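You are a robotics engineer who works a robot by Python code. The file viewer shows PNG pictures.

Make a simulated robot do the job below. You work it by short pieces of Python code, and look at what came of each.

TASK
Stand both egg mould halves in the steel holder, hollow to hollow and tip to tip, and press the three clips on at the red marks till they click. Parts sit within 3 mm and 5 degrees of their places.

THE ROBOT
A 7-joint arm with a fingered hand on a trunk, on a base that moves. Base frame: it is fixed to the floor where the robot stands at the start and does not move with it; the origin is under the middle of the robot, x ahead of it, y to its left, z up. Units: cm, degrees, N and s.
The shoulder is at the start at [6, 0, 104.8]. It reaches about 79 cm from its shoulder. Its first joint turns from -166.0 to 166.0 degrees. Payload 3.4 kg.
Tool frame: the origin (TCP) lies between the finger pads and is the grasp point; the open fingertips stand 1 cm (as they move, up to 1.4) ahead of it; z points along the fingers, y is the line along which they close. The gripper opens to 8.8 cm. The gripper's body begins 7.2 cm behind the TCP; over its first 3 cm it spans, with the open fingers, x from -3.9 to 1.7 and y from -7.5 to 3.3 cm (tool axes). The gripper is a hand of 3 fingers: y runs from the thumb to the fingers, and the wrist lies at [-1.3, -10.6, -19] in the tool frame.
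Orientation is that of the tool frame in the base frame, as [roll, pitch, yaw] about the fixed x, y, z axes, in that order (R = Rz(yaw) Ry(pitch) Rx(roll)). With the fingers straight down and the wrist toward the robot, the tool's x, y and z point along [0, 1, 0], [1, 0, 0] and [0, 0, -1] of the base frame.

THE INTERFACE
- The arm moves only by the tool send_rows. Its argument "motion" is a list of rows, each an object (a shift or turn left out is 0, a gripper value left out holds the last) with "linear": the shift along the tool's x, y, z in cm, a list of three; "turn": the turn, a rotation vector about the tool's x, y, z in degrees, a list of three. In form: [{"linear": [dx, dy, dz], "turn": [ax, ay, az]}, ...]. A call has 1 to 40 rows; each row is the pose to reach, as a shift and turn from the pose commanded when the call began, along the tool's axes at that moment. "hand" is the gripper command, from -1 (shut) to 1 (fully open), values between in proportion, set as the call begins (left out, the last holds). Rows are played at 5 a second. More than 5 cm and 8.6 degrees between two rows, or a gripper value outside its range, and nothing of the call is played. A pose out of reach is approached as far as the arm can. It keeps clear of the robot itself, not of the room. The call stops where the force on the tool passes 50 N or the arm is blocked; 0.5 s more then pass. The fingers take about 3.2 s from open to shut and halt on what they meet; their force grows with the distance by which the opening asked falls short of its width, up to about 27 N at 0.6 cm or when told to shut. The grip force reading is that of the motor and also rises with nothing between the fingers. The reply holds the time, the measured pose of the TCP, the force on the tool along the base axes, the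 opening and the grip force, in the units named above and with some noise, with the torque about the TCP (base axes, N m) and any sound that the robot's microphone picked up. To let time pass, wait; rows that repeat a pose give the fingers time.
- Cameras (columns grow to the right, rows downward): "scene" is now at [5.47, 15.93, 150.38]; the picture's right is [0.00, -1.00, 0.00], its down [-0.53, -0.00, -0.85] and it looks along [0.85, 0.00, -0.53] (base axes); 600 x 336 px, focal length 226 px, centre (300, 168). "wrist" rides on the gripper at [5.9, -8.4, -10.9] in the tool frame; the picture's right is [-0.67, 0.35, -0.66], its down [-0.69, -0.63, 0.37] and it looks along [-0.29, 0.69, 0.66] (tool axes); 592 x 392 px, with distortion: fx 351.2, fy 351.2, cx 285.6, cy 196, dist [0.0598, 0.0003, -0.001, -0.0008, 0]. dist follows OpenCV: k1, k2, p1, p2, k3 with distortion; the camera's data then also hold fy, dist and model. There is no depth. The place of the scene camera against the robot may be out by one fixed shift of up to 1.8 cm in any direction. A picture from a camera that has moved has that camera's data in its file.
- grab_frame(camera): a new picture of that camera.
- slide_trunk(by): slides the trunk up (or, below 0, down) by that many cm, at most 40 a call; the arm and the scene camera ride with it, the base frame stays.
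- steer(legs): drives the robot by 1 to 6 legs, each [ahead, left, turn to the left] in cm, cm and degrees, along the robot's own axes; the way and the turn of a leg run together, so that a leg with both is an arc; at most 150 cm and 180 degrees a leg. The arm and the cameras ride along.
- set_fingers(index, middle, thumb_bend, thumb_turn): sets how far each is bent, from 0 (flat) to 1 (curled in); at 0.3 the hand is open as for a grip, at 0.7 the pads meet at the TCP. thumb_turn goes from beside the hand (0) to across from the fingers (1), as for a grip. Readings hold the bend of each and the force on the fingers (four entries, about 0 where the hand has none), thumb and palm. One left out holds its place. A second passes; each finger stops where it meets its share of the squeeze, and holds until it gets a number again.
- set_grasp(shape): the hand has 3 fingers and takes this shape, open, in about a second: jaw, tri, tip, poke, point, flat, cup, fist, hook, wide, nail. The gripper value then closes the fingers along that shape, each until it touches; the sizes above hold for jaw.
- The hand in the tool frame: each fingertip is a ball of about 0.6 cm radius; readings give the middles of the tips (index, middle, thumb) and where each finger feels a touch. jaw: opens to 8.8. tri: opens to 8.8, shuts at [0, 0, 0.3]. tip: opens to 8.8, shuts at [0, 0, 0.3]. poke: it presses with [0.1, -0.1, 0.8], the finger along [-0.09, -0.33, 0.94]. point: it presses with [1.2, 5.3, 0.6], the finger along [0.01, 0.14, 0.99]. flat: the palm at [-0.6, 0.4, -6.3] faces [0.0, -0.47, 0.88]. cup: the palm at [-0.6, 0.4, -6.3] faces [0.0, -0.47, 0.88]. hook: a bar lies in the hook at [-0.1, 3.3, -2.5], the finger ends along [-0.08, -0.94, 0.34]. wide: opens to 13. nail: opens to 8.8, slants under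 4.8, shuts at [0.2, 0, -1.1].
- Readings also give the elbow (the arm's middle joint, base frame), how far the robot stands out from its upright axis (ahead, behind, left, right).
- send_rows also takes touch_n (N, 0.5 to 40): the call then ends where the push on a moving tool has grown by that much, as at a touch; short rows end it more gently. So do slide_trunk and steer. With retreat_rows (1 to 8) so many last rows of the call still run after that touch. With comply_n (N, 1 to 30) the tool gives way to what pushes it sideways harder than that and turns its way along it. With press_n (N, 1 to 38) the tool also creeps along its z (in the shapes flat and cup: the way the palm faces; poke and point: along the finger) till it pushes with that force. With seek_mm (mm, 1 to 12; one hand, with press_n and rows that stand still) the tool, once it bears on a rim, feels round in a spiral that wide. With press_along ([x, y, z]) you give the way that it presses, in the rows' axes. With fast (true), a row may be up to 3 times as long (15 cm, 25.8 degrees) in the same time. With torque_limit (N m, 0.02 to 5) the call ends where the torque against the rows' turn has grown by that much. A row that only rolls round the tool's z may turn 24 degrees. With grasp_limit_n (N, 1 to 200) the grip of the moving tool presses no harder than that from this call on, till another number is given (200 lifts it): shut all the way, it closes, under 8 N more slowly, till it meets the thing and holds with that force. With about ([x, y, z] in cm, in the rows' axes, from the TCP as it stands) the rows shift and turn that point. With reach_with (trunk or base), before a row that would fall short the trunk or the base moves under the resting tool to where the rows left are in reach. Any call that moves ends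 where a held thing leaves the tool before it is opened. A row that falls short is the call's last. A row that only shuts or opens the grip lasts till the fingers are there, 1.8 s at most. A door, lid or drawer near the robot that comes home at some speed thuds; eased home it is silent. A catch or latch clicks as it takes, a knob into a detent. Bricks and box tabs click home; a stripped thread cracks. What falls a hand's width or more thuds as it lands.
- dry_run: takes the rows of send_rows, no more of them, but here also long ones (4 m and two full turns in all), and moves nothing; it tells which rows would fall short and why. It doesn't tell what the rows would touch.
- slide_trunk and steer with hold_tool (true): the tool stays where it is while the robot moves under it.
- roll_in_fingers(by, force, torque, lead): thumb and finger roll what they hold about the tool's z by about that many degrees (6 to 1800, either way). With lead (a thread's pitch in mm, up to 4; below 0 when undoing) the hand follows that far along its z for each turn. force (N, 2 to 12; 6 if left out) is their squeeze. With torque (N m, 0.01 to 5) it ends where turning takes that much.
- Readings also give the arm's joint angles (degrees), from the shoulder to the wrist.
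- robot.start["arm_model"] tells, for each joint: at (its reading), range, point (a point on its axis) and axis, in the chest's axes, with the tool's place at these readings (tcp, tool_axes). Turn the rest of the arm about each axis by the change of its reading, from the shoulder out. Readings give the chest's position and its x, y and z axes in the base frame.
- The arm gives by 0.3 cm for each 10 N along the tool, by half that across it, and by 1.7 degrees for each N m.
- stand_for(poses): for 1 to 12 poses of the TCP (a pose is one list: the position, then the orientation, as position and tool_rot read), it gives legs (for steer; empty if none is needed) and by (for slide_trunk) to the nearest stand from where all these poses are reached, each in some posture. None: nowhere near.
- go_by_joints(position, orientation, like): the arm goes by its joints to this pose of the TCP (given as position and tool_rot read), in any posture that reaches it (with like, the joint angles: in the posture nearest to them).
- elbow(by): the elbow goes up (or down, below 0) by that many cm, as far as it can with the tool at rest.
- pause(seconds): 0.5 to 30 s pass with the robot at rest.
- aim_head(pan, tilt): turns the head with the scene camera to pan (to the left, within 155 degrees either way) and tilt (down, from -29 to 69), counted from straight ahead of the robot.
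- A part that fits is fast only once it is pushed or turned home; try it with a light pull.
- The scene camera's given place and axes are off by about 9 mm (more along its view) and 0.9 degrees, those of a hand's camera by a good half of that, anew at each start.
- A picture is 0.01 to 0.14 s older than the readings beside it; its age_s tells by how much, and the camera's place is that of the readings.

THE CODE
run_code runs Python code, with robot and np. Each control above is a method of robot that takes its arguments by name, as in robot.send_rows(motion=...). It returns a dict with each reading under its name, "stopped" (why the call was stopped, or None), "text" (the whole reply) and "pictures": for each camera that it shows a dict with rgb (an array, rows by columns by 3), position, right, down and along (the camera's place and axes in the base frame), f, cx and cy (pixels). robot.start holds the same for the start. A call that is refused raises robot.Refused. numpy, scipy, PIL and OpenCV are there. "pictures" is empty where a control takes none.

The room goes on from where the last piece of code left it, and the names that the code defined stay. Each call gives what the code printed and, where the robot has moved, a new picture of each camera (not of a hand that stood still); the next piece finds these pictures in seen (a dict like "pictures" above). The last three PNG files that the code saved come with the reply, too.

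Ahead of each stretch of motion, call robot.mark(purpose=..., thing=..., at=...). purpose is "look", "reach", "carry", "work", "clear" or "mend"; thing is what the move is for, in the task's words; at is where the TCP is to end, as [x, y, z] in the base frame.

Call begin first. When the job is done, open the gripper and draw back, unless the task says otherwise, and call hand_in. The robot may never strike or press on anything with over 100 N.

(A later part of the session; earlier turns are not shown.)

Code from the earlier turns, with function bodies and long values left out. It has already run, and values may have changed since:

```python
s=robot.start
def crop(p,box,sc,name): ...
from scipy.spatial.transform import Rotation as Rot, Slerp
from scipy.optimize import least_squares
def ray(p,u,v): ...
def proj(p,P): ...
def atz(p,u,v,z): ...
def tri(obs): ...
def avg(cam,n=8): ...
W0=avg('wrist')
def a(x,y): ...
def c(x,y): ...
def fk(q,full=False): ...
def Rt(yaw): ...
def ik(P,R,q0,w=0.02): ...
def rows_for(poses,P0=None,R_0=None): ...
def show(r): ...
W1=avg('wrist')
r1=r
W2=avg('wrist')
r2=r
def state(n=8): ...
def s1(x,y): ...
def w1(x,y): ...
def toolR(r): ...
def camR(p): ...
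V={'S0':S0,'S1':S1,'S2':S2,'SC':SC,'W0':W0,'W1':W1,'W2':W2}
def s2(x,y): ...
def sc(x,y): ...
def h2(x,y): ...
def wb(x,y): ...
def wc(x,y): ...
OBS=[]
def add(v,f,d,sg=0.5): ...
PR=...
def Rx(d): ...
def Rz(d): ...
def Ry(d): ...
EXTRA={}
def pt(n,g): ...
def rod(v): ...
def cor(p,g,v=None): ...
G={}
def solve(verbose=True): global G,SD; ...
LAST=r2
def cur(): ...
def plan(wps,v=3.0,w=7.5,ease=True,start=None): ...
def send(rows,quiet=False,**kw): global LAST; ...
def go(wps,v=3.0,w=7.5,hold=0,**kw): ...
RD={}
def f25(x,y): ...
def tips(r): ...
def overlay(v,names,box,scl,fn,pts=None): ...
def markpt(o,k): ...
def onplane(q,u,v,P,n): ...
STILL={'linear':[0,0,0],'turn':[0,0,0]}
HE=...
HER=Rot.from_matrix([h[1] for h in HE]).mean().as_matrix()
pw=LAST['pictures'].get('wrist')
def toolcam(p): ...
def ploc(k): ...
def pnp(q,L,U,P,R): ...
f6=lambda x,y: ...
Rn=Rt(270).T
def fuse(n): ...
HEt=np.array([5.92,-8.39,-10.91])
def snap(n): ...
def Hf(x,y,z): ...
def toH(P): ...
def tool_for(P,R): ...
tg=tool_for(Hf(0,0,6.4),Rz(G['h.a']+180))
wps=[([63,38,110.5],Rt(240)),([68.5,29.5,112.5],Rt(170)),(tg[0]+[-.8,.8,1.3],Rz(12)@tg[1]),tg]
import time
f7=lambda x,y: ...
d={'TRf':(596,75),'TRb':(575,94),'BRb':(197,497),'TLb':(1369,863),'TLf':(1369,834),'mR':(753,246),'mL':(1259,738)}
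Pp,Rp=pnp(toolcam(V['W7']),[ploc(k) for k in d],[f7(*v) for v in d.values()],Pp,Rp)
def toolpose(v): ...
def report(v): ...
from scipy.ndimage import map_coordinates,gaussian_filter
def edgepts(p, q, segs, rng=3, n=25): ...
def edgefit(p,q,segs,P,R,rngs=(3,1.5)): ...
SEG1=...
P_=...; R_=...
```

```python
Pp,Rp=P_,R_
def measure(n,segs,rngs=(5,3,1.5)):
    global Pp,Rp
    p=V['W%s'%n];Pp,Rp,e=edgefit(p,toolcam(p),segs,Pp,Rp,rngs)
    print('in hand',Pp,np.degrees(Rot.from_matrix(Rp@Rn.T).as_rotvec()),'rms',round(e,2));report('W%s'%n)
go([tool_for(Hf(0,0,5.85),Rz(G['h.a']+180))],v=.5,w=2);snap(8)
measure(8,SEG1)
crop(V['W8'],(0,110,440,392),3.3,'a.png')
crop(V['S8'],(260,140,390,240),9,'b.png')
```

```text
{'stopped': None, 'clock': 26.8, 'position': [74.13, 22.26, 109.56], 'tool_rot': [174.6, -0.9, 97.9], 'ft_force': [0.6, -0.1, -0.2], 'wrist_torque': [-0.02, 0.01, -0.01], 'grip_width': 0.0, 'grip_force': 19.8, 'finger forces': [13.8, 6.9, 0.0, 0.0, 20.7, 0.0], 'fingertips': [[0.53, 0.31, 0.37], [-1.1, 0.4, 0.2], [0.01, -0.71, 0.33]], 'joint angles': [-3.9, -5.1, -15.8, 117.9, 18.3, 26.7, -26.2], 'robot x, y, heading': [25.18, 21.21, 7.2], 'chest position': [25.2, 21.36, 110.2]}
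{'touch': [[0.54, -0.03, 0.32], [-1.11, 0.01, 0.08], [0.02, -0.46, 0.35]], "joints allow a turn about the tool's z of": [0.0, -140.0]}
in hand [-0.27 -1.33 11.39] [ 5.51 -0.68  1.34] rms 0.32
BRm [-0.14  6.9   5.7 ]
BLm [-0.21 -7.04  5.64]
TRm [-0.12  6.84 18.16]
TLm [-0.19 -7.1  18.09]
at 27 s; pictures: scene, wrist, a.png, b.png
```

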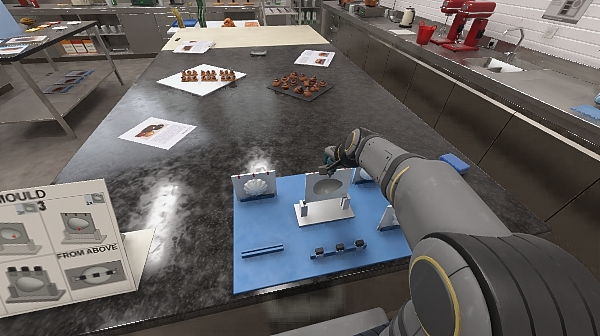

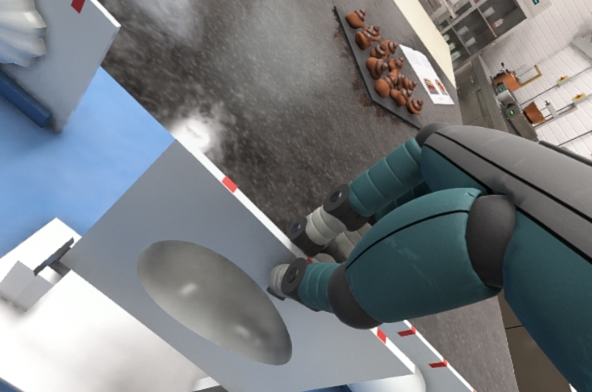

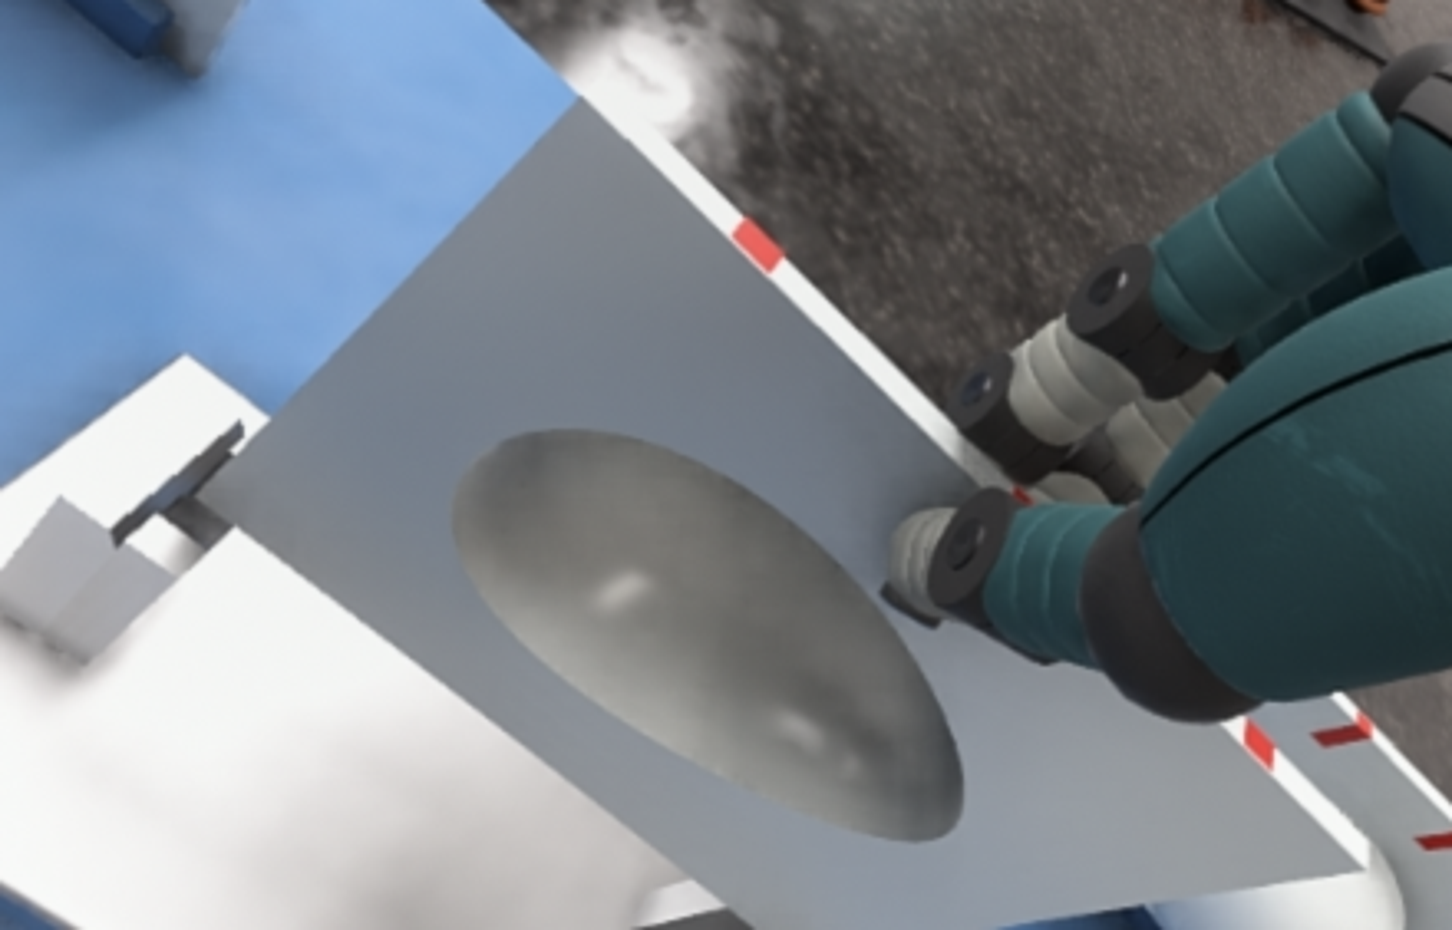

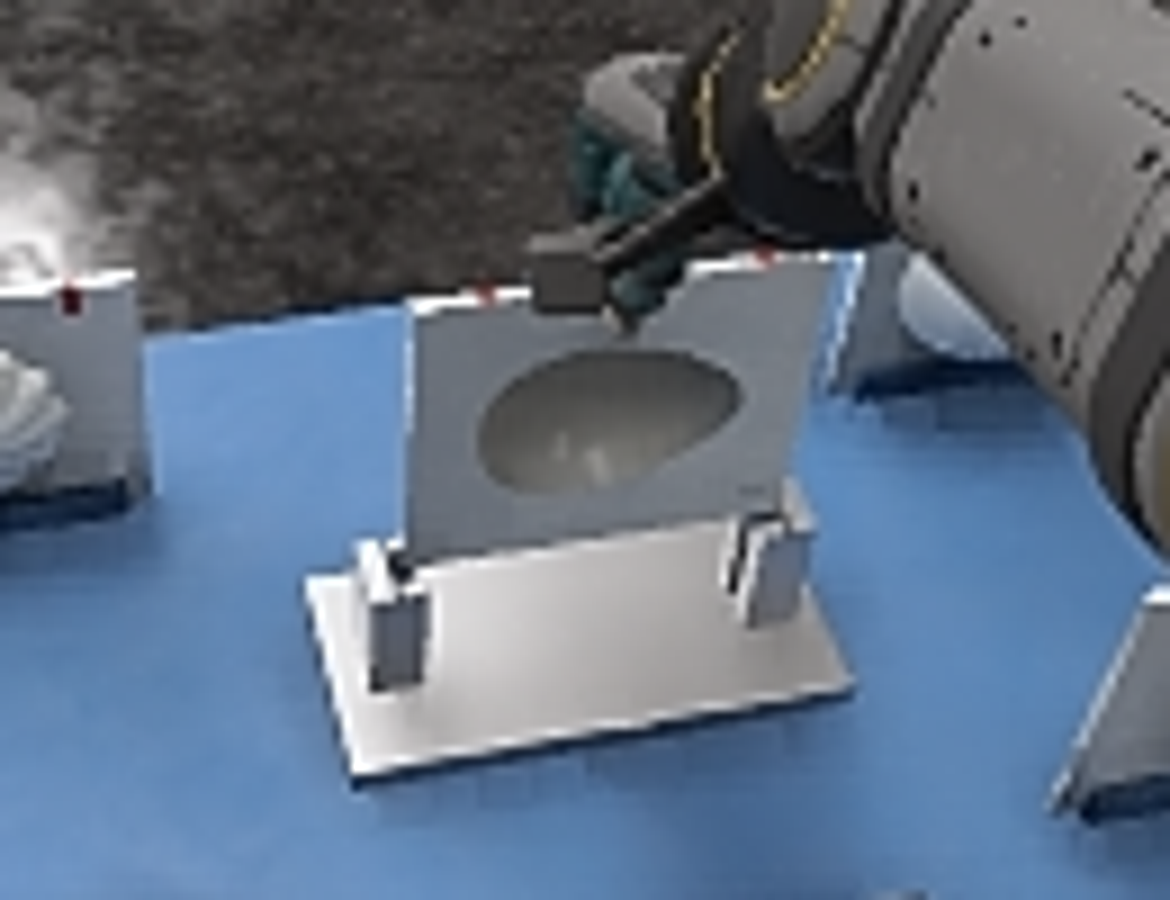

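```python
add('W8',f7,{'h.BL':(185,352),'h.LwBt':(242,420),'h.LwFt':(110,531),'h.LiFc':(178,577),'h.LiFb':(83,668),'h.LoFt':(60,495),'h.RiBsb':(633,929),'eR.mC':(1366,725)},.4)
solve(False);report('W8')
P,R=toolpose('W8');print((proj(cor(V['S8'],G),[P+R@(Pp+Rp@ploc(k)) for k in('BRb','BLb','TRm','TLm')]+[pt('h.FL',G),pt('h.FR',G)])-[260,140])*9)
RH=Rz(G['h.a']+180)
rows=plan([tool_for(Hf(0,0,5.1),RH),tool_for(Hf(0.05,0,4.0),RH),tool_for(Hf(0.2,0,1.0),RH)],v=.5,w=2,start=(P,R))
send(rows,touch_n=4);snap(9)
SEG2=[(ploc('TRb'),ploc('BRb'),.05,.6),(ploc('BRb'),ploc('BLb'),.15,.72),(ploc('TLb'),ploc('BLb'),.06,.5)]+SEG1[3:]
measure(9,SEG2)
crop(V['W9'],(0,110,440,392),3.3,'a.png')
crop(V['S9'],(260,140,390,240),9,'b.png')
```

```text
rms 5.55 bad [('S0', 'eL.BL', [0.3, 1.2]), ('S0', 'eL.BR', [0.5, 1.1]), ('W2', 'h.FR', [1.1, 0.0]), ('W4', 'eL.BLb', [1.7, 0.2]), ('W4', 'tip1', [1.6, 1.7]), ('W8', 'h.RiBsb', [-0.3, -1.5]), ('W8', 'eR.mC', [28.6, 26.9])]
BRm [-0.15  6.93  5.76]
BLm [-0.34 -7.05  5.7 ]
TRm [-0.18  6.87 18.2 ]
TLm [-0.37 -7.1  18.13]
[[401.45 567.93]
 [780.56 512.24]
 [412.96 306.85]
 [839.37 253.01]
 [353.86 773.38]
 [857.01 683.96]]
{'stopped': None, 'clock': 29.4, 'position': [74.47, 22.58, 104.98], 'tool_rot': [174.7, -0.8, 98.4], 'ft_force': [-1.0, 0.5, -1.4], 'wrist_torque': [0.01, 0.04, -0.05], 'grip_width': 0.0, 'grip_force': 19.6, 'finger forces': [13.8, 5.9, 0.0, 0.0, 20.0, 0.0], 'fingertips': [[0.53, 0.31, 0.37], [-0.78, 0.44, 0.22], [0.01, -0.71, 0.33]], 'joint angles': [-4.9, -0.1, -17.3, 121.9, 31.0, 19.4, -39.2], 'robot x, y, heading': [25.18, 21.21, 7.2], 'chest position': [25.2, 21.36, 110.2]}
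{'touch': [[0.54, -0.01, 0.25], [-0.78, 0.0, 0.09], [-0.08, -0.39, 0.34]], "joints allow a turn about the tool's z of": [0.0, 0.0]}
in hand [-0.32 -1.74 11.29] [ 7.5  -1.33  1.02] rms 0.31
BRm [-0.33  7.1   1.  ]
BLm [-0.18 -6.88  1.12]
TRm [ 0.13  7.2  13.42]
TLm [ 0.28 -6.77 13.54]
at 29 s; pictures: scene, wrist, a.png, b.png
```

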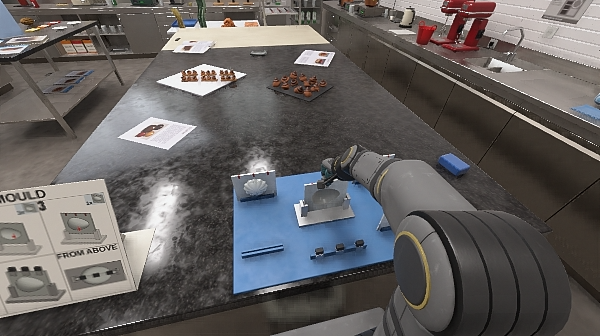

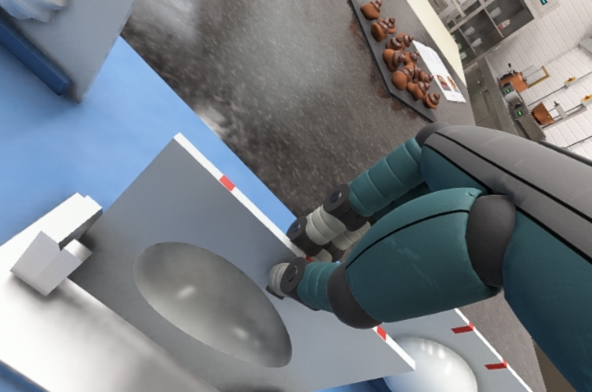

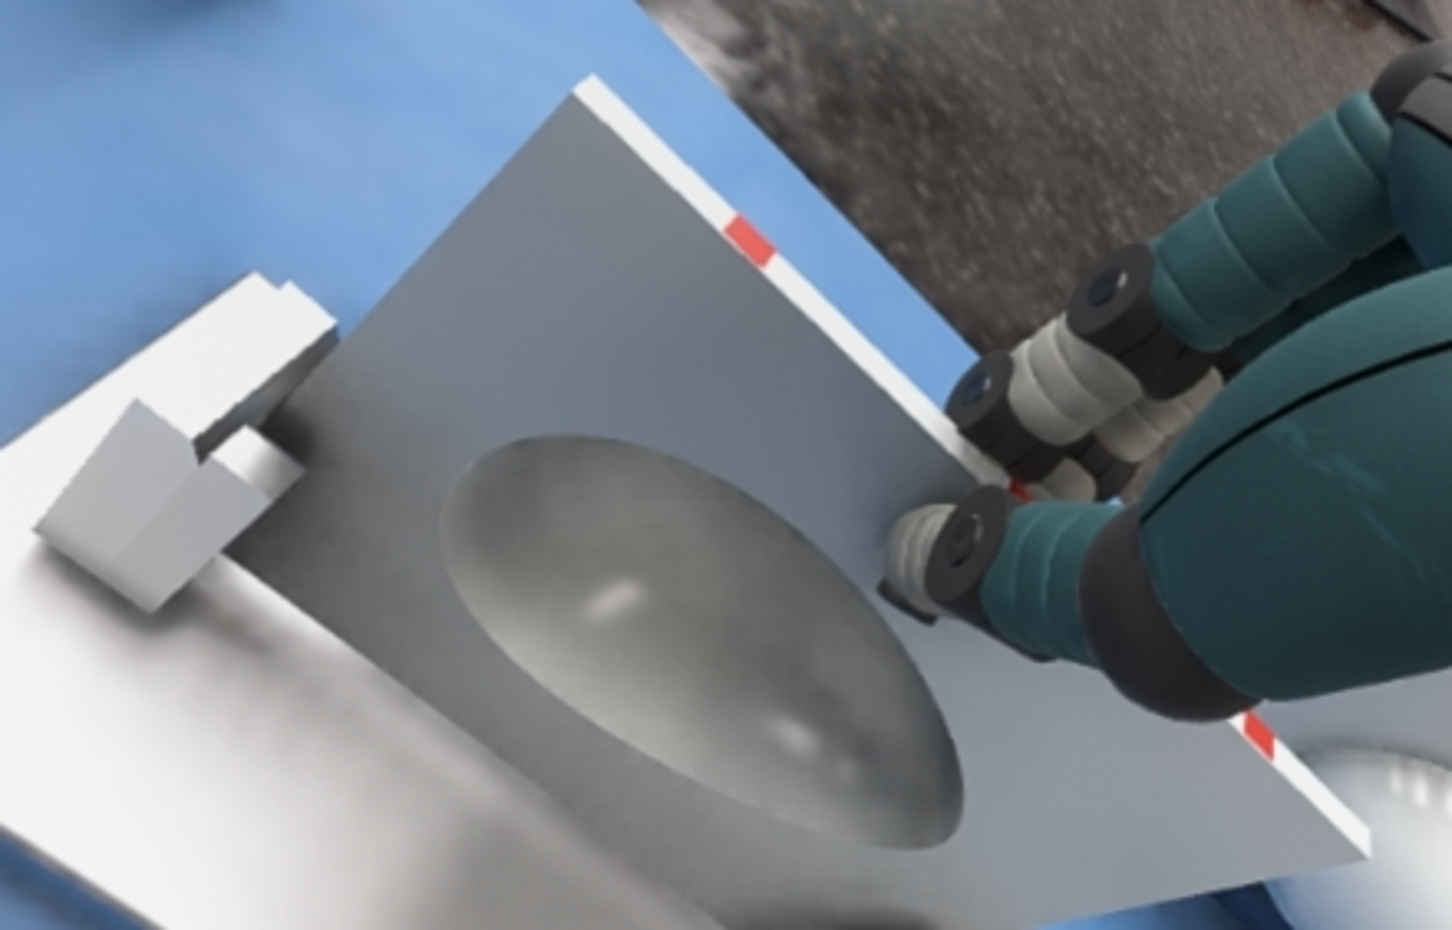

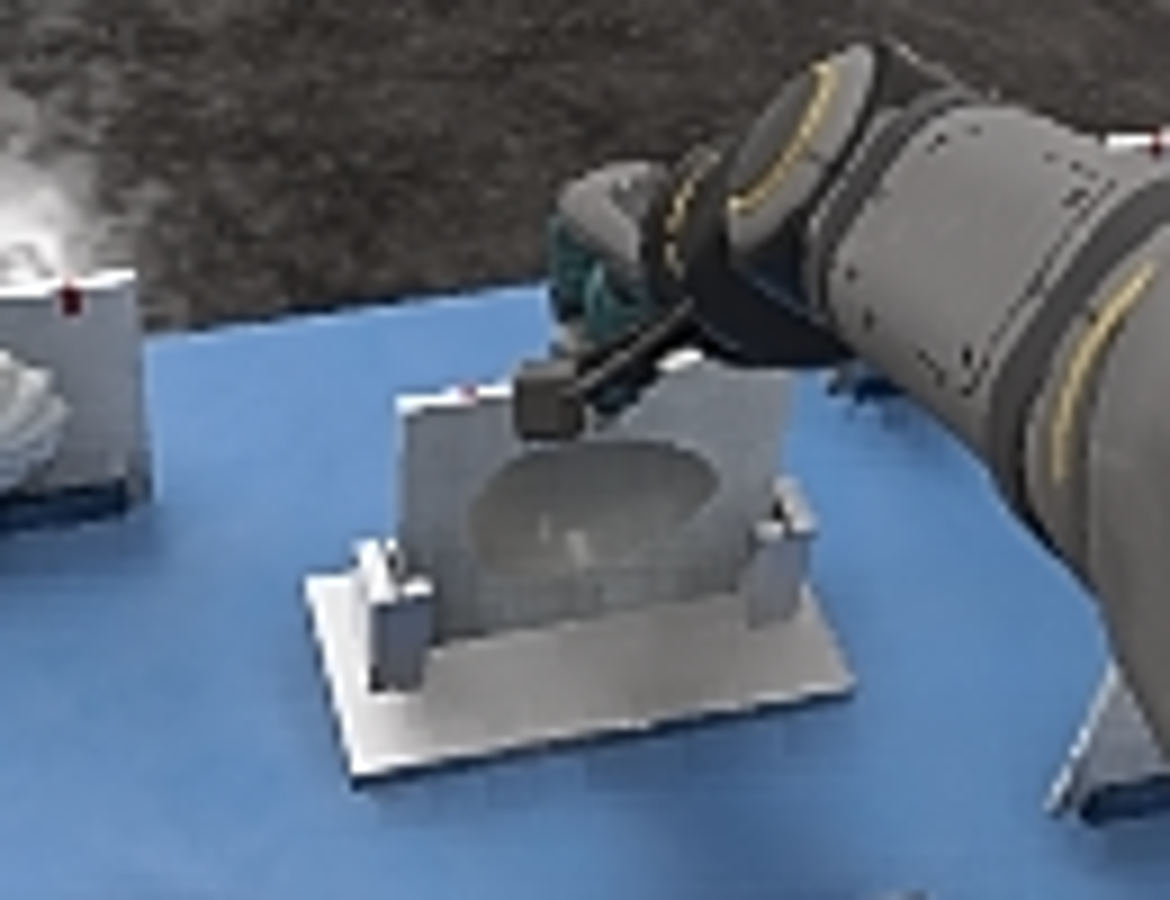

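```python
OBS[:]=[o for o in OBS if not(o[0]=='W8' and o[1] in('eR.mC','h.RiBsb'))]
add('W8',f7,{'eR.mL':(1366,725)},.5)
add('W9',f7,{'h.BL':(256,270),'h.LoBt':(290,281),'h.LwBt':(336,324),'h.LwFt':(192,440),'h.LiFc':(272,500),'h.LiFb':(150,615),'h.LoFt':(136,397),'h.LoFb':(33,530),'h.LiFs':(305,470)},.4)
solve(True);report('W9')
```

```text
rms 0.79 bad [('S0', 'eL.BL', [0.3, 1.2]), ('S0', 'eL.BR', [0.5, 1.1]), ('W2', 'h.FR', [1.3, -0.1]), ('W4', 'eL.BLb', [1.5, 0.1]), ('W4', 'tip1', [1.7, 2.0])]
zm=91.45(0.12), W=13.93(0.05), H=12.44(0.06), T=0.39(0.02), m.x=54.29(0.08), m.y=20.00(0.07), m.a=6.69(0.19), m.w=29.65(0.10), h.x=74.08(0.08), h.y=22.26(0.05), h.a=6.84(0.19), h.z=92.49(0.13), h.l=9.43(0.03), h.d=4.42(0.02), h.o=8.22(0.03), h.i=6.14(0.02), h.w=7.35(0.03), h.p=1.30(0.01), h.t=5.40(0.03), h.c=5.40(0.04), h.k=0.74(0.03), h.s=0.44(0.01), h.sz=4.87(0.04), cz=95.48(0.16), eL.x=61.39(0.06), eL.y=42.31(0.05), eL.a=6.72(0.21), eL.l=-1.72(0.12), eR.x=87.31(0.15), eR.y=2.15(0.11), eR.a=5.98(0.45), eR.l=-1.79(0.33), sh.x=82.30(0.12), sh.y=44.87(0.09), sh.a=7.58(0.69), sh.l=-2.17(0.30), st.x=66.58(0.12), st.y=-0.30(0.11), st.a=6.77(0.41), st.l=-1.68(0.38), c1.x=58.62(0.13), c1.y=26.45(0.09), c2.x=59.27(0.13), c2.y=20.55(0.09), c3.x=60.14(0.13), c3.y=14.57(0.08), St0=0.18(0.25), Sr0=-0.14(0.16), Sf0=-0.03(0.25), Wt0=-0.60(0.07), Wr0=0.46(0.15), St1=-0.27(0.47), Sr1=0.89(0.20), Sf1=0.18(0.27), Wt1=-0.12(0.07), Wr1=0.11(0.10), St2=0.06(0.34), Sr2=-0.16(0.13), Sf2=-0.00(0.54), Wt2=0.03(0.08), Wr2=-0.10(0.13), b.x=0.04(0.13), b.y=-0.04(0.14), b.a=-0.00(0.08), mk=4.59(0.02)
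BRm [-0.21  6.94  0.99]
BLm [-0.08 -6.98  1.11]
TRm [ 0.24  7.05 13.42]
TLm [ 0.37 -6.88 13.53]
at 29 s; pictures: none, as the robot has not moved
```

```python
measure(9,SEG2)
RH=Rz(G['h.a']+180)
rows=plan([tool_for(Hf(0.24,0,0.4),RH),tool_for(Hf(0.24,0,-0.35),RH)],v=.22,w=1,start=toolpose('W9'))
send(rows,touch_n=3);snap(10)
measure(10,SEG2)
crop(V['W10'],(0,110,440,392),3.3,'a.png')
```

```text
in hand [-0.33 -1.7  11.36] [ 7.6  -1.28  0.94] rms 0.3
BRm [-0.18  6.93  0.93]
BLm [-0.03 -7.    1.03]
TRm [ 0.3   7.03 13.35]
TLm [ 0.45 -6.9  13.46]
{'stopped': "stopped in row 8: the force on the tool changed by as much as was asked; the commanded pose now lies on the row's line, as far along as the tool got", 'clock': 31.5, 'position': [74.66, 22.43, 104.07], 'tool_rot': [172.6, -1.0, 97.9], 'ft_force': [-0.6, -0.5, 2.5], 'wrist_torque': [0.01, 0.05, 0.01], 'grip_width': 0.0, 'grip_force': 19.7, 'finger forces': [14.2, 6.2, 0.0, 0.0, 21.0, 0.0], 'fingertips': [[0.53, 0.31, 0.37], [-0.78, 0.44, 0.22], [0.12, -0.71, 0.18]], 'joint angles': [-4.9, 0.0, -17.5, 124.5, 40.4, 15.6, -48.4], 'robot x, y, heading': [25.18, 21.21, 7.2], 'chest position': [25.25, 21.49, 110.16]}
{'touch': [[0.45, 0.02, 0.27], [-0.77, 0.14, 0.09], [0.13, -0.38, 0.2]], "joints allow a turn about the tool's z of": [0.0, -160.0], 'stopped in row 8': "the force on the tool changed by as much as was asked; the commanded pose now lies on the row's line, as far along as the tool got"}
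in hand [-0.23 -1.83 11.27] [ 8.18 -0.82  1.02] rms 0.44
BRm [0.23 7.02 0.2 ]
BLm [ 0.23 -6.91  0.16]
TRm [ 0.4   6.97 12.64]
TLm [ 0.4  -6.96 12.59]
at 32 s; pictures: scene, wrist, a.png
```

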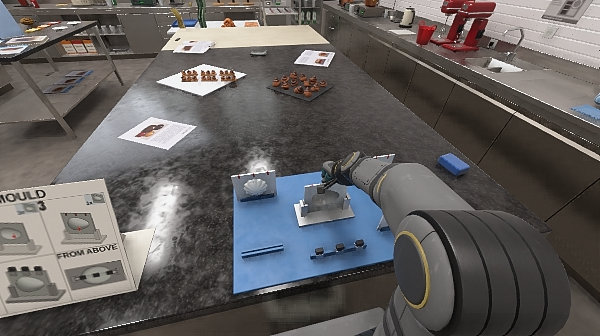

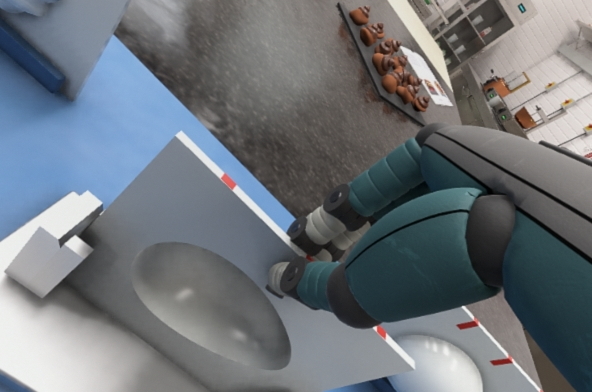

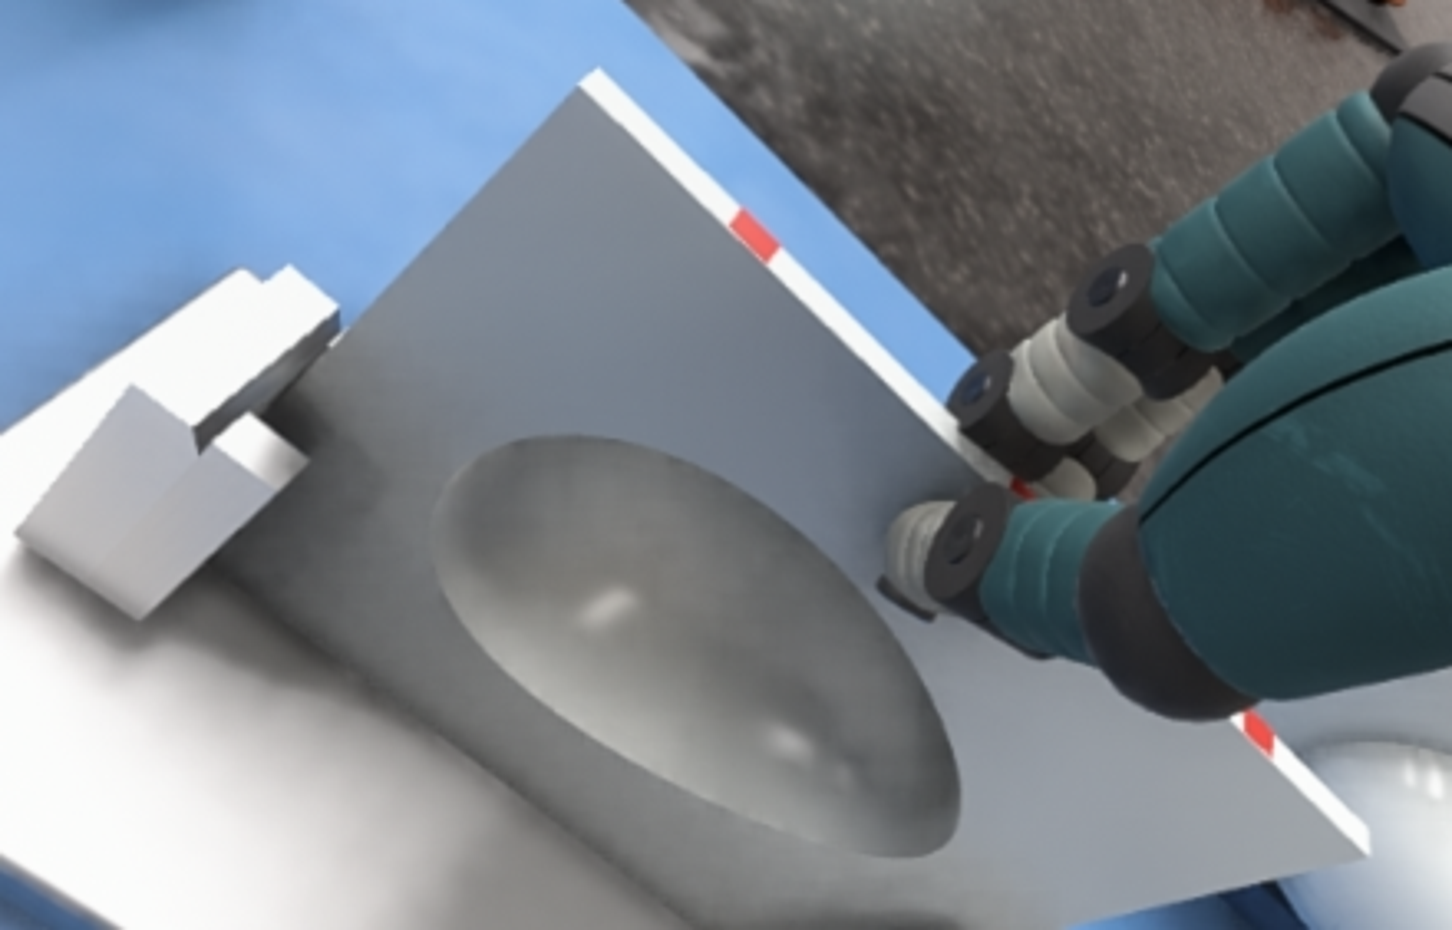

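```python
robot.mark(purpose='clear',thing='first egg mould half',at=[74.6,22.4,108])
send([STILL],hand=-0.25,quiet=True);snap(11)
Re=Rz(G['eR.a']+.4)@Ry(G['eR.l']);top=pt('eR.mC',G);print(top)
Rg=Re@Rt(90)@Rx(-4)
print(Rot.from_matrix(Rg).as_euler('xyz',degrees=True))
P,R=cur()
wps=[(P+[-.1,0,3.0],R),(P+[2,-3,5],R),(top+[-2,2.5,4.8],Rg),(top+[-.2,0,2.8],Rg)]
print(robot.dry_run(motion=rows_for(wps+[(top+[0,0,-.6],Rg),(top+[-1,1,7],Rg)],*cur()))['text'])
robot.mark(purpose='reach',thing='second egg mould half',at=[float(x) for x in top+[0,0,-.6]])
go(wps,v=2.5);snap(12)
crop(V['W11'],(0,110,440,392),3.3,'a.png')
crop(V['W12'],(0,110,440,392),3.3,'b.png')
crop(V['S12'],(260,140,420,240),8,'c.png')
print((proj(cor(V['W12'],G),[pt(n,G) for n in('eR.TLf','eR.TLb','eR.TRf','eR.TRb','eR.BLf','eR.BRf','eR.mC')])-[0,110])*3.3)
```

```text
[ 86.92   2.11 103.88]
[174.21   0.    96.38]
every row is in reach
fingertips at the last pose, as now bent (base frame): [[88.0, 3.9, 110.7], [88.2, 2.5, 110.8], [83.6, 2.9, 110.4]]
{'stopped': None, 'clock': 36.4, 'position': [86.56, 2.23, 106.66], 'tool_rot': [174.1, -0.2, 96.5], 'ft_force': [-0.7, -0.2, -0.4], 'wrist_torque': [0.0, 0.0, 0.0], 'grip_width': 3.21, 'grip_force': 0.0, 'finger forces': [0.0, 0.0, 0.1, 0.0, 0.0, 0.1], 'fingertips': [[0.42, 2.19, 0.34], [-0.92, 2.25, 0.33], [-0.04, -2.26, 0.19]], 'joint angles': [21.0, 37.0, -21.4, 69.8, 50.9, 47.3, -60.3], 'robot x, y, heading': [25.18, 21.21, 7.2], 'chest position': [25.23, 21.37, 110.11]}
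{"joints allow a turn about the tool's z of": [100.0, -40.0]}
[[ 445.82  237.21]
 [ 465.23  220.14]
 [1145.59  866.32]
 [1149.71  842.29]
 [ 153.08  532.56]
 [ 701.11  935.25]
 [ 841.76  574.16]]
at 36 s; pictures: scene, wrist, a.png, b.png, c.png
```

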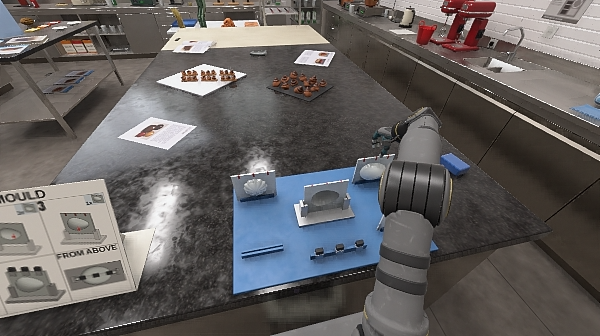

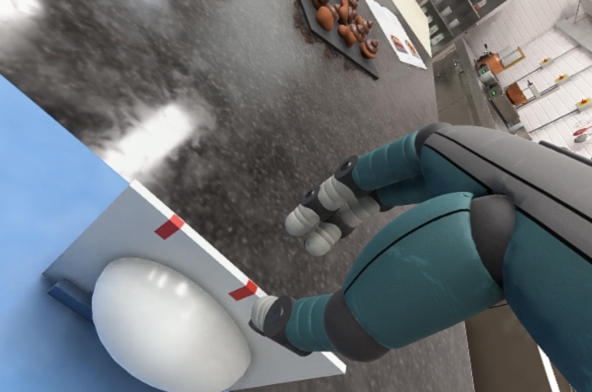

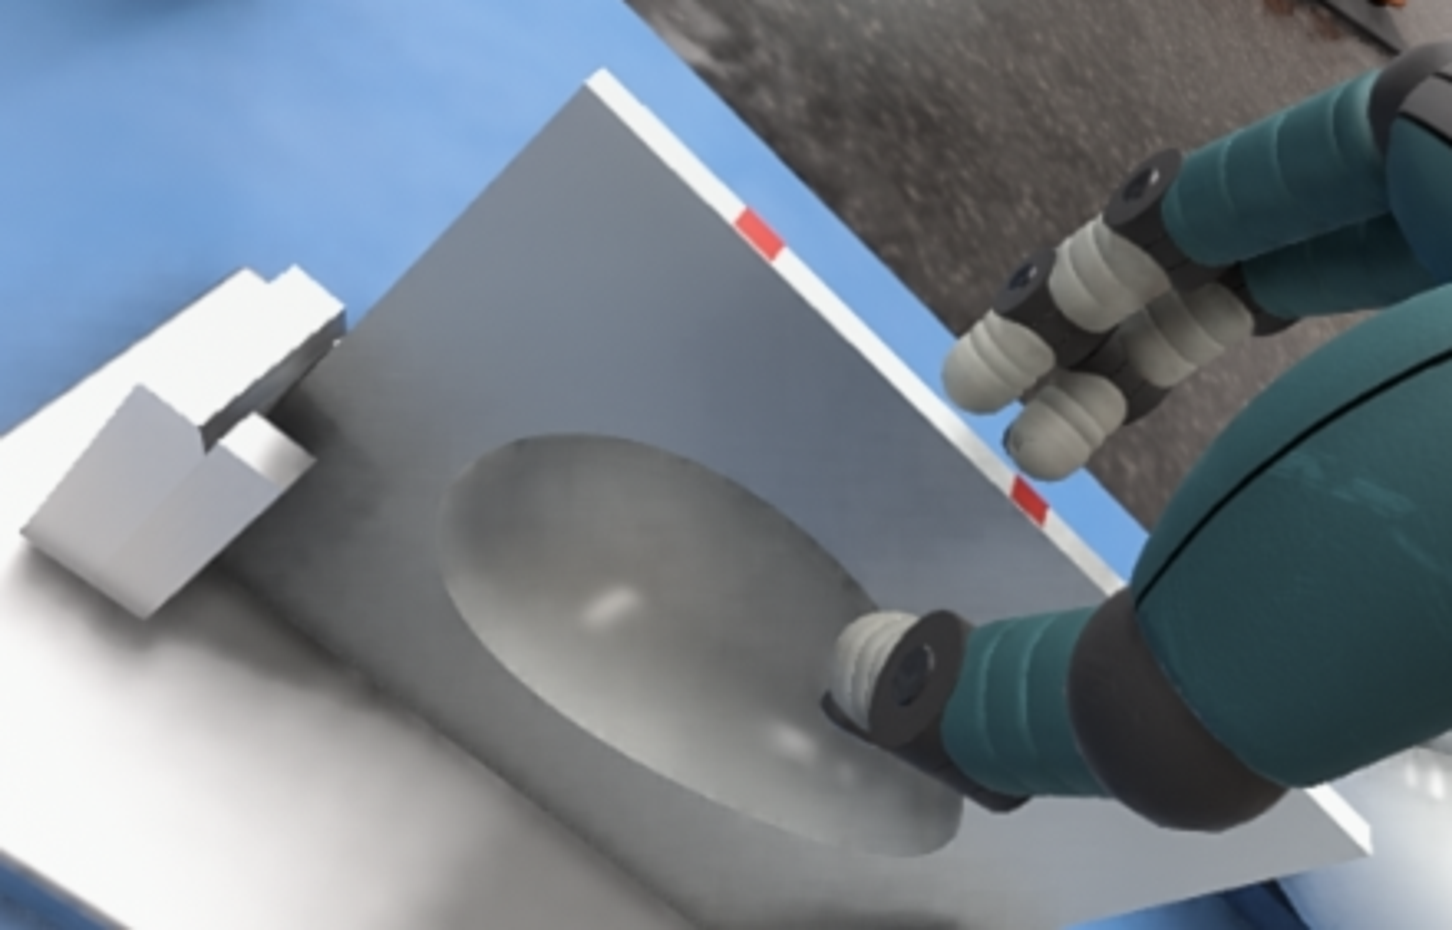

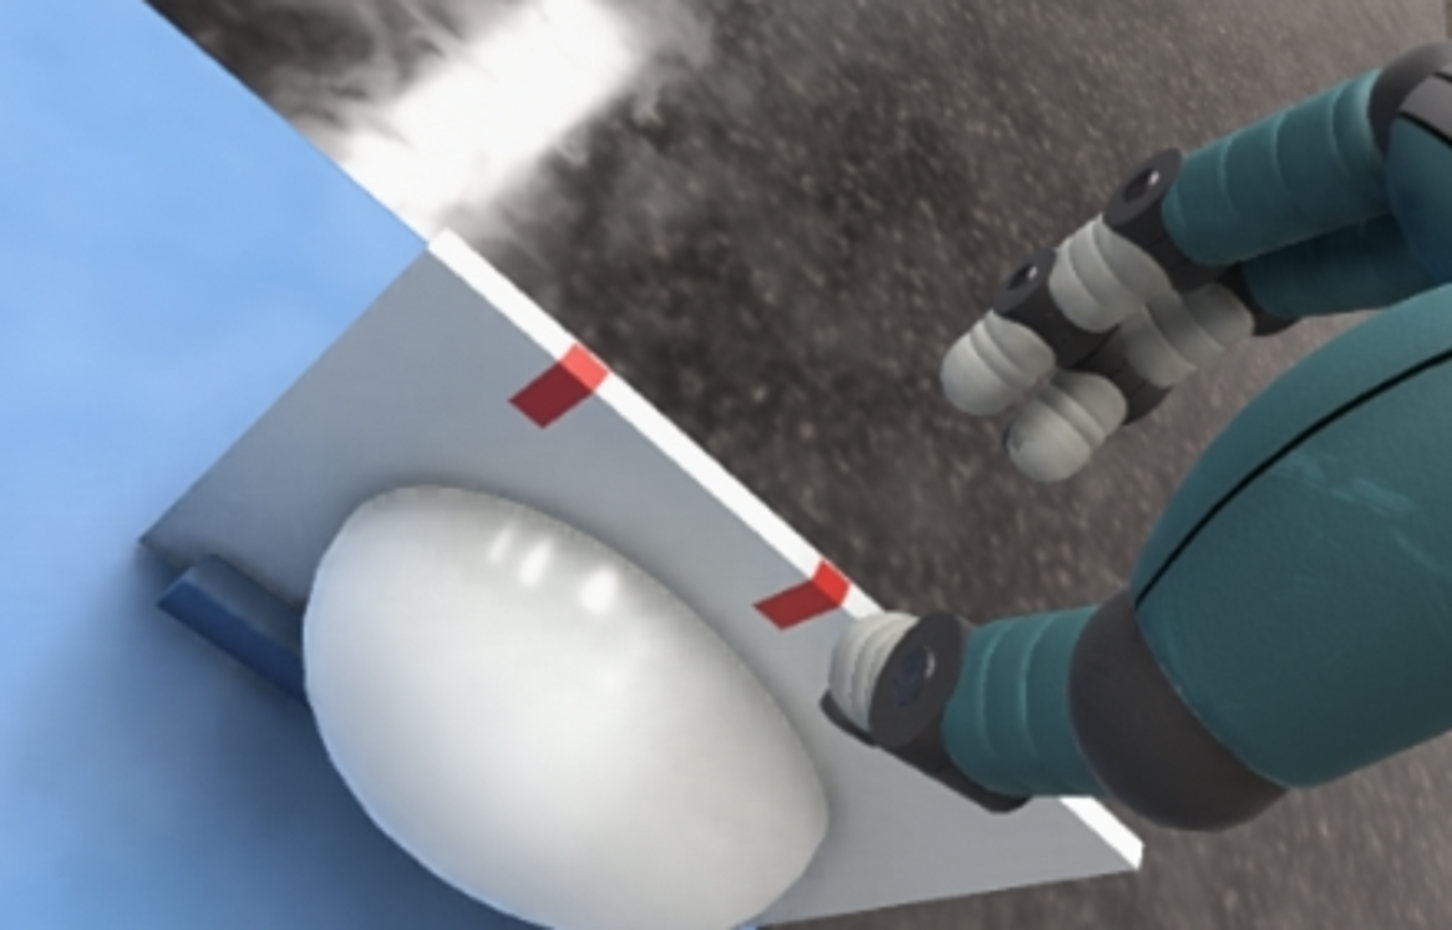

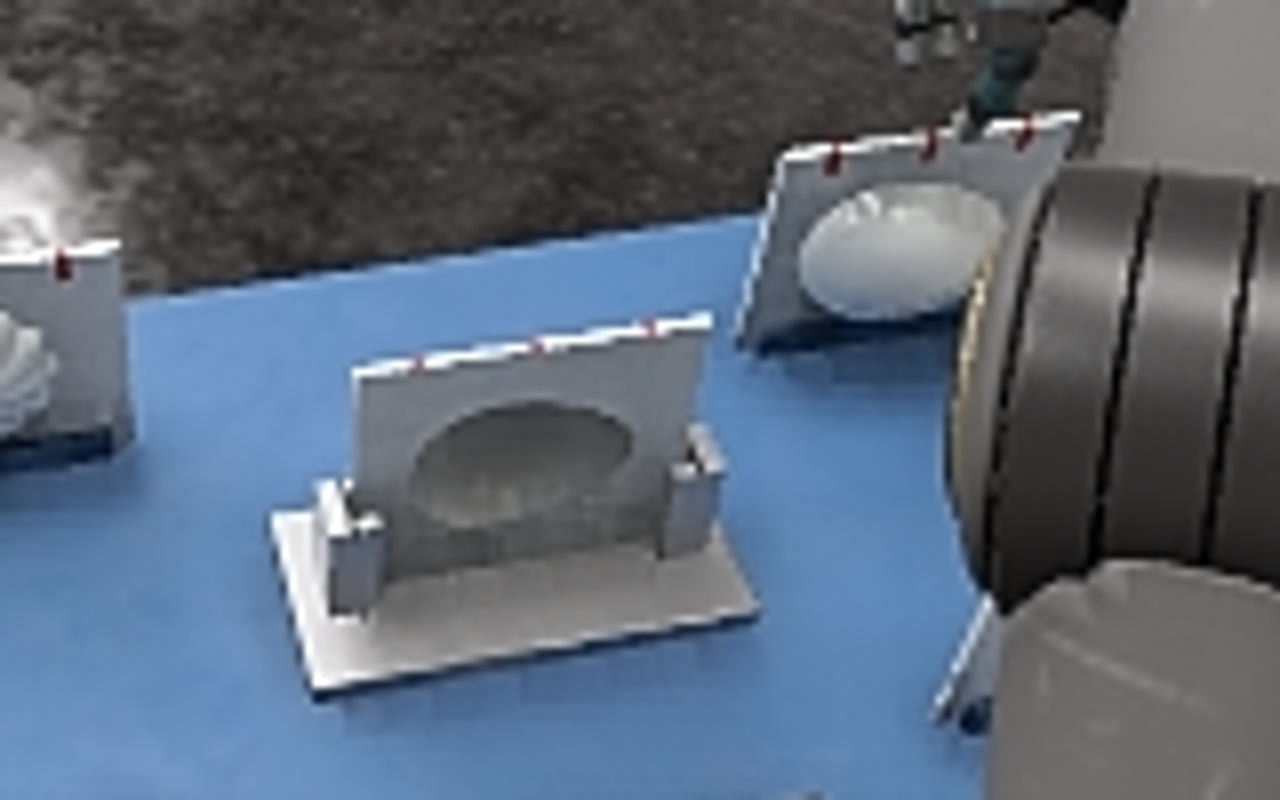

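```python
add('W12',f7,{'eR.TLf':(427,247),'eR.TLb':(446,228),'eR.TRf':(1140,869),'eR.TRb':(1143,845),'eR.BLf':(137,543),'eR.mC':(832,583),'eR.mL':(584,367)},.4)
PR.update({'A.x':(.2,.5),'A.y':(0,.3),'A.a':(0,.5),'A.l':(0,2),'A.z':(0,.03)})
def plocg(k,g):
    if k[0]=='m': return np.array([0,{'L':1,'C':0,'R':-1}[k[1]]*g['mk'],g['H']])
    return np.array([{'f':-1,'b':1,'m':0}[k[2]]*g['T']/2,g['W']/2*(1 if k[1]=='L' else -1),g['H'] if k[0]=='T' else 0])
def inH(o,k): return lambda g: np.array([g['h.x'],g['h.y'],g['h.z']])+Rz(g['h.a'])@(np.array([g[o+'.x'],g[o+'.y'],g[o+'.z']])+Rz(g[o+'.a'])@Ry(g[o+'.l'])@plocg(k,g))
KEYS=['mL','mC','mR']+[a_+b_+c_ for a_ in'TB' for b_ in'LR' for c_ in'fbm']
for k in KEYS: EXTRA['A.'+k]=inH('A',k)
add('W11',f7,{'A.TLf':(585,84),'A.TLb':(604,67),'A.TRf':(1373,853),'A.TRb':(1371,826),'A.mL':(760,235),'A.mC':(1029,501),'h.BL':(247,267),'h.LoBt':(297,264),'h.LwBt':(346,309),'h.LwFt':(200,427),'h.LiFc':(283,490),'h.LiFb':(147,620),'h.LoFt':(139,382),'h.LoFb':(21,532),'h.LiFs':(317,461)},.4)
f12=lambda x,y:(260+x/8,140+y/8)
add('S12',f12,{'A.TLm':(353,373),'A.TRm':(712,319),'h.FL':(313,694),'h.FR':(760,611),'h.BL':(270,513),'eR.TL':(780,157),'eR.TR':(1082,116),'sh.TR':(121,246)},.6)
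solve(True)
Re=Rz(G['eR.a'])@Ry(G['eR.l']);top=pt('eR.mC',G);print(top)
Rg=Re@Rt(90)@Rx(-4)
rows=plan([(top+Re@[0.1,0,-.6],Rg)],v=1.3,start=toolpose('W12'))
send(rows)
send([STILL],hand=-1,grasp_limit_n=20);snap(13)
crop(V['W13'],(0,110,440,392),3.3,'a.png')
```

```text
rms 0.79 bad [('S0', 'eL.BL', [0.4, 1.3]), ('S0', 'eL.BR', [0.5, 1.2]), ('W0', 'eR.BL', [-1.3, -0.1]), ('W2', 'h.FR', [1.4, -0.1]), ('W4', 'eL.BLb', [1.5, 0.1]), ('W4', 'tip0', [-1.0, 0.6]), ('W4', 'tip1', [1.5, 1.7])]
zm=91.50(0.11), W=13.91(0.05), H=12.44(0.05), T=0.39(0.01), m.x=54.29(0.07), m.y=20.06(0.06), m.a=6.56(0.15), m.w=29.58(0.08), h.x=73.99(0.06), h.y=22.29(0.05), h.a=6.63(0.13), h.z=92.61(0.11), h.l=9.40(0.02), h.d=4.39(0.02), h.o=8.19(0.02), h.i=6.11(0.02), h.w=7.33(0.02), h.p=1.30(0.01), h.t=5.39(0.03), h.c=5.38(0.03), h.k=0.73(0.03), h.s=0.44(0.01), h.sz=4.86(0.04), cz=95.56(0.16), eL.x=61.43(0.06), eL.y=42.30(0.04), eL.a=6.54(0.16), eL.l=-1.72(0.12), eR.x=87.18(0.09), eR.y=2.19(0.07), eR.a=6.45(0.19), eR.l=-1.85(0.17), sh.x=82.29(0.11), sh.y=44.81(0.07), sh.a=7.50(0.68), sh.l=-2.18(0.30), st.x=66.51(0.10), st.y=-0.21(0.08), st.a=6.64(0.39), st.l=-1.73(0.37), c1.x=58.60(0.13), c1.y=26.49(0.08), c2.x=59.25(0.13), c2.y=20.60(0.09), c3.x=60.09(0.12), c3.y=14.64(0.07), St0=0.24(0.24), Sr0=-0.16(0.16), Sf0=0.15(0.23), Wt0=-0.59(0.07), Wr0=0.34(0.11), St1=-0.22(0.46), Sr1=0.97(0.18), Sf1=0.28(0.25), Wt1=-0.14(0.06), Wr1=0.13(0.08), St2=0.05(0.34), Sr2=-0.06(0.11), Sf2=-0.03(0.53), Wt2=0.01(0.07), Wr2=0.04(0.09), b.x=0.03(0.11), b.y=0.06(0.13), b.a=0.02(0.08), mk=4.57(0.02), A.x=0.40(0.30), A.y=0.00(0.02), A.a=-0.03(0.16), A.l=0.38(1.37), A.z=0.01(0.03)
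[ 86.78   2.15 103.93]
{'stopped': None, 'clock': 38.0, 'position': [86.89, 2.13, 103.29], 'tool_rot': [174.1, 0.4, 96.6], 'ft_force': [0.0, 0.6, 0.4], 'wrist_torque': [-0.02, -0.01, 0.01], 'grip_width': 3.21, 'grip_force': 0.1, 'finger forces': [0.1, 0.1, 0.1, 0.0, 0.0, 0.1], 'fingertips': [[0.42, 2.19, 0.34], [-0.92, 2.25, 0.33], [-0.04, -2.26, 0.19]], 'joint angles': [22.2, 39.1, -19.1, 72.8, 53.3, 42.8, -65.0], 'robot x, y, heading': [25.18, 21.21, 7.2], 'chest position': [25.23, 21.36, 110.11]}
{"joints allow a turn about the tool's z of": [110.0, -40.0]}
{'stopped': None, 'clock': 39.9, 'position': [87.0, 2.19, 103.1], 'tool_rot': [174.1, 0.4, 96.6], 'ft_force': [2.7, 1.0, -0.2], 'wrist_torque': [0.0, -0.02, 0.04], 'grip_width': 0.08, 'grip_force': 19.6, 'finger forces': [11.1, 5.6, 0.0, 0.0, 15.1, 0.1], 'fingertips': [[0.45, 0.39, 0.28], [-0.89, 0.46, 0.31], [0.05, -0.64, 0.19]], 'joint angles': [22.2, 39.0, -19.0, 73.0, 53.4, 42.7, -65.1], 'robot x, y, heading': [25.18, 21.21, 7.2], 'chest position': [25.27, 21.37, 110.11]}
{'mean force': [0.68, 0.01, -0.2], 'touch': [[0.37, 0.09, 0.4], [-1.01, 0.01, 0.25], [-0.04, -0.29, 0.25]], "joints allow a turn about the tool's z of": [110.0, -40.0]}
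at 40 s; pictures: scene, wrist, a.png
```

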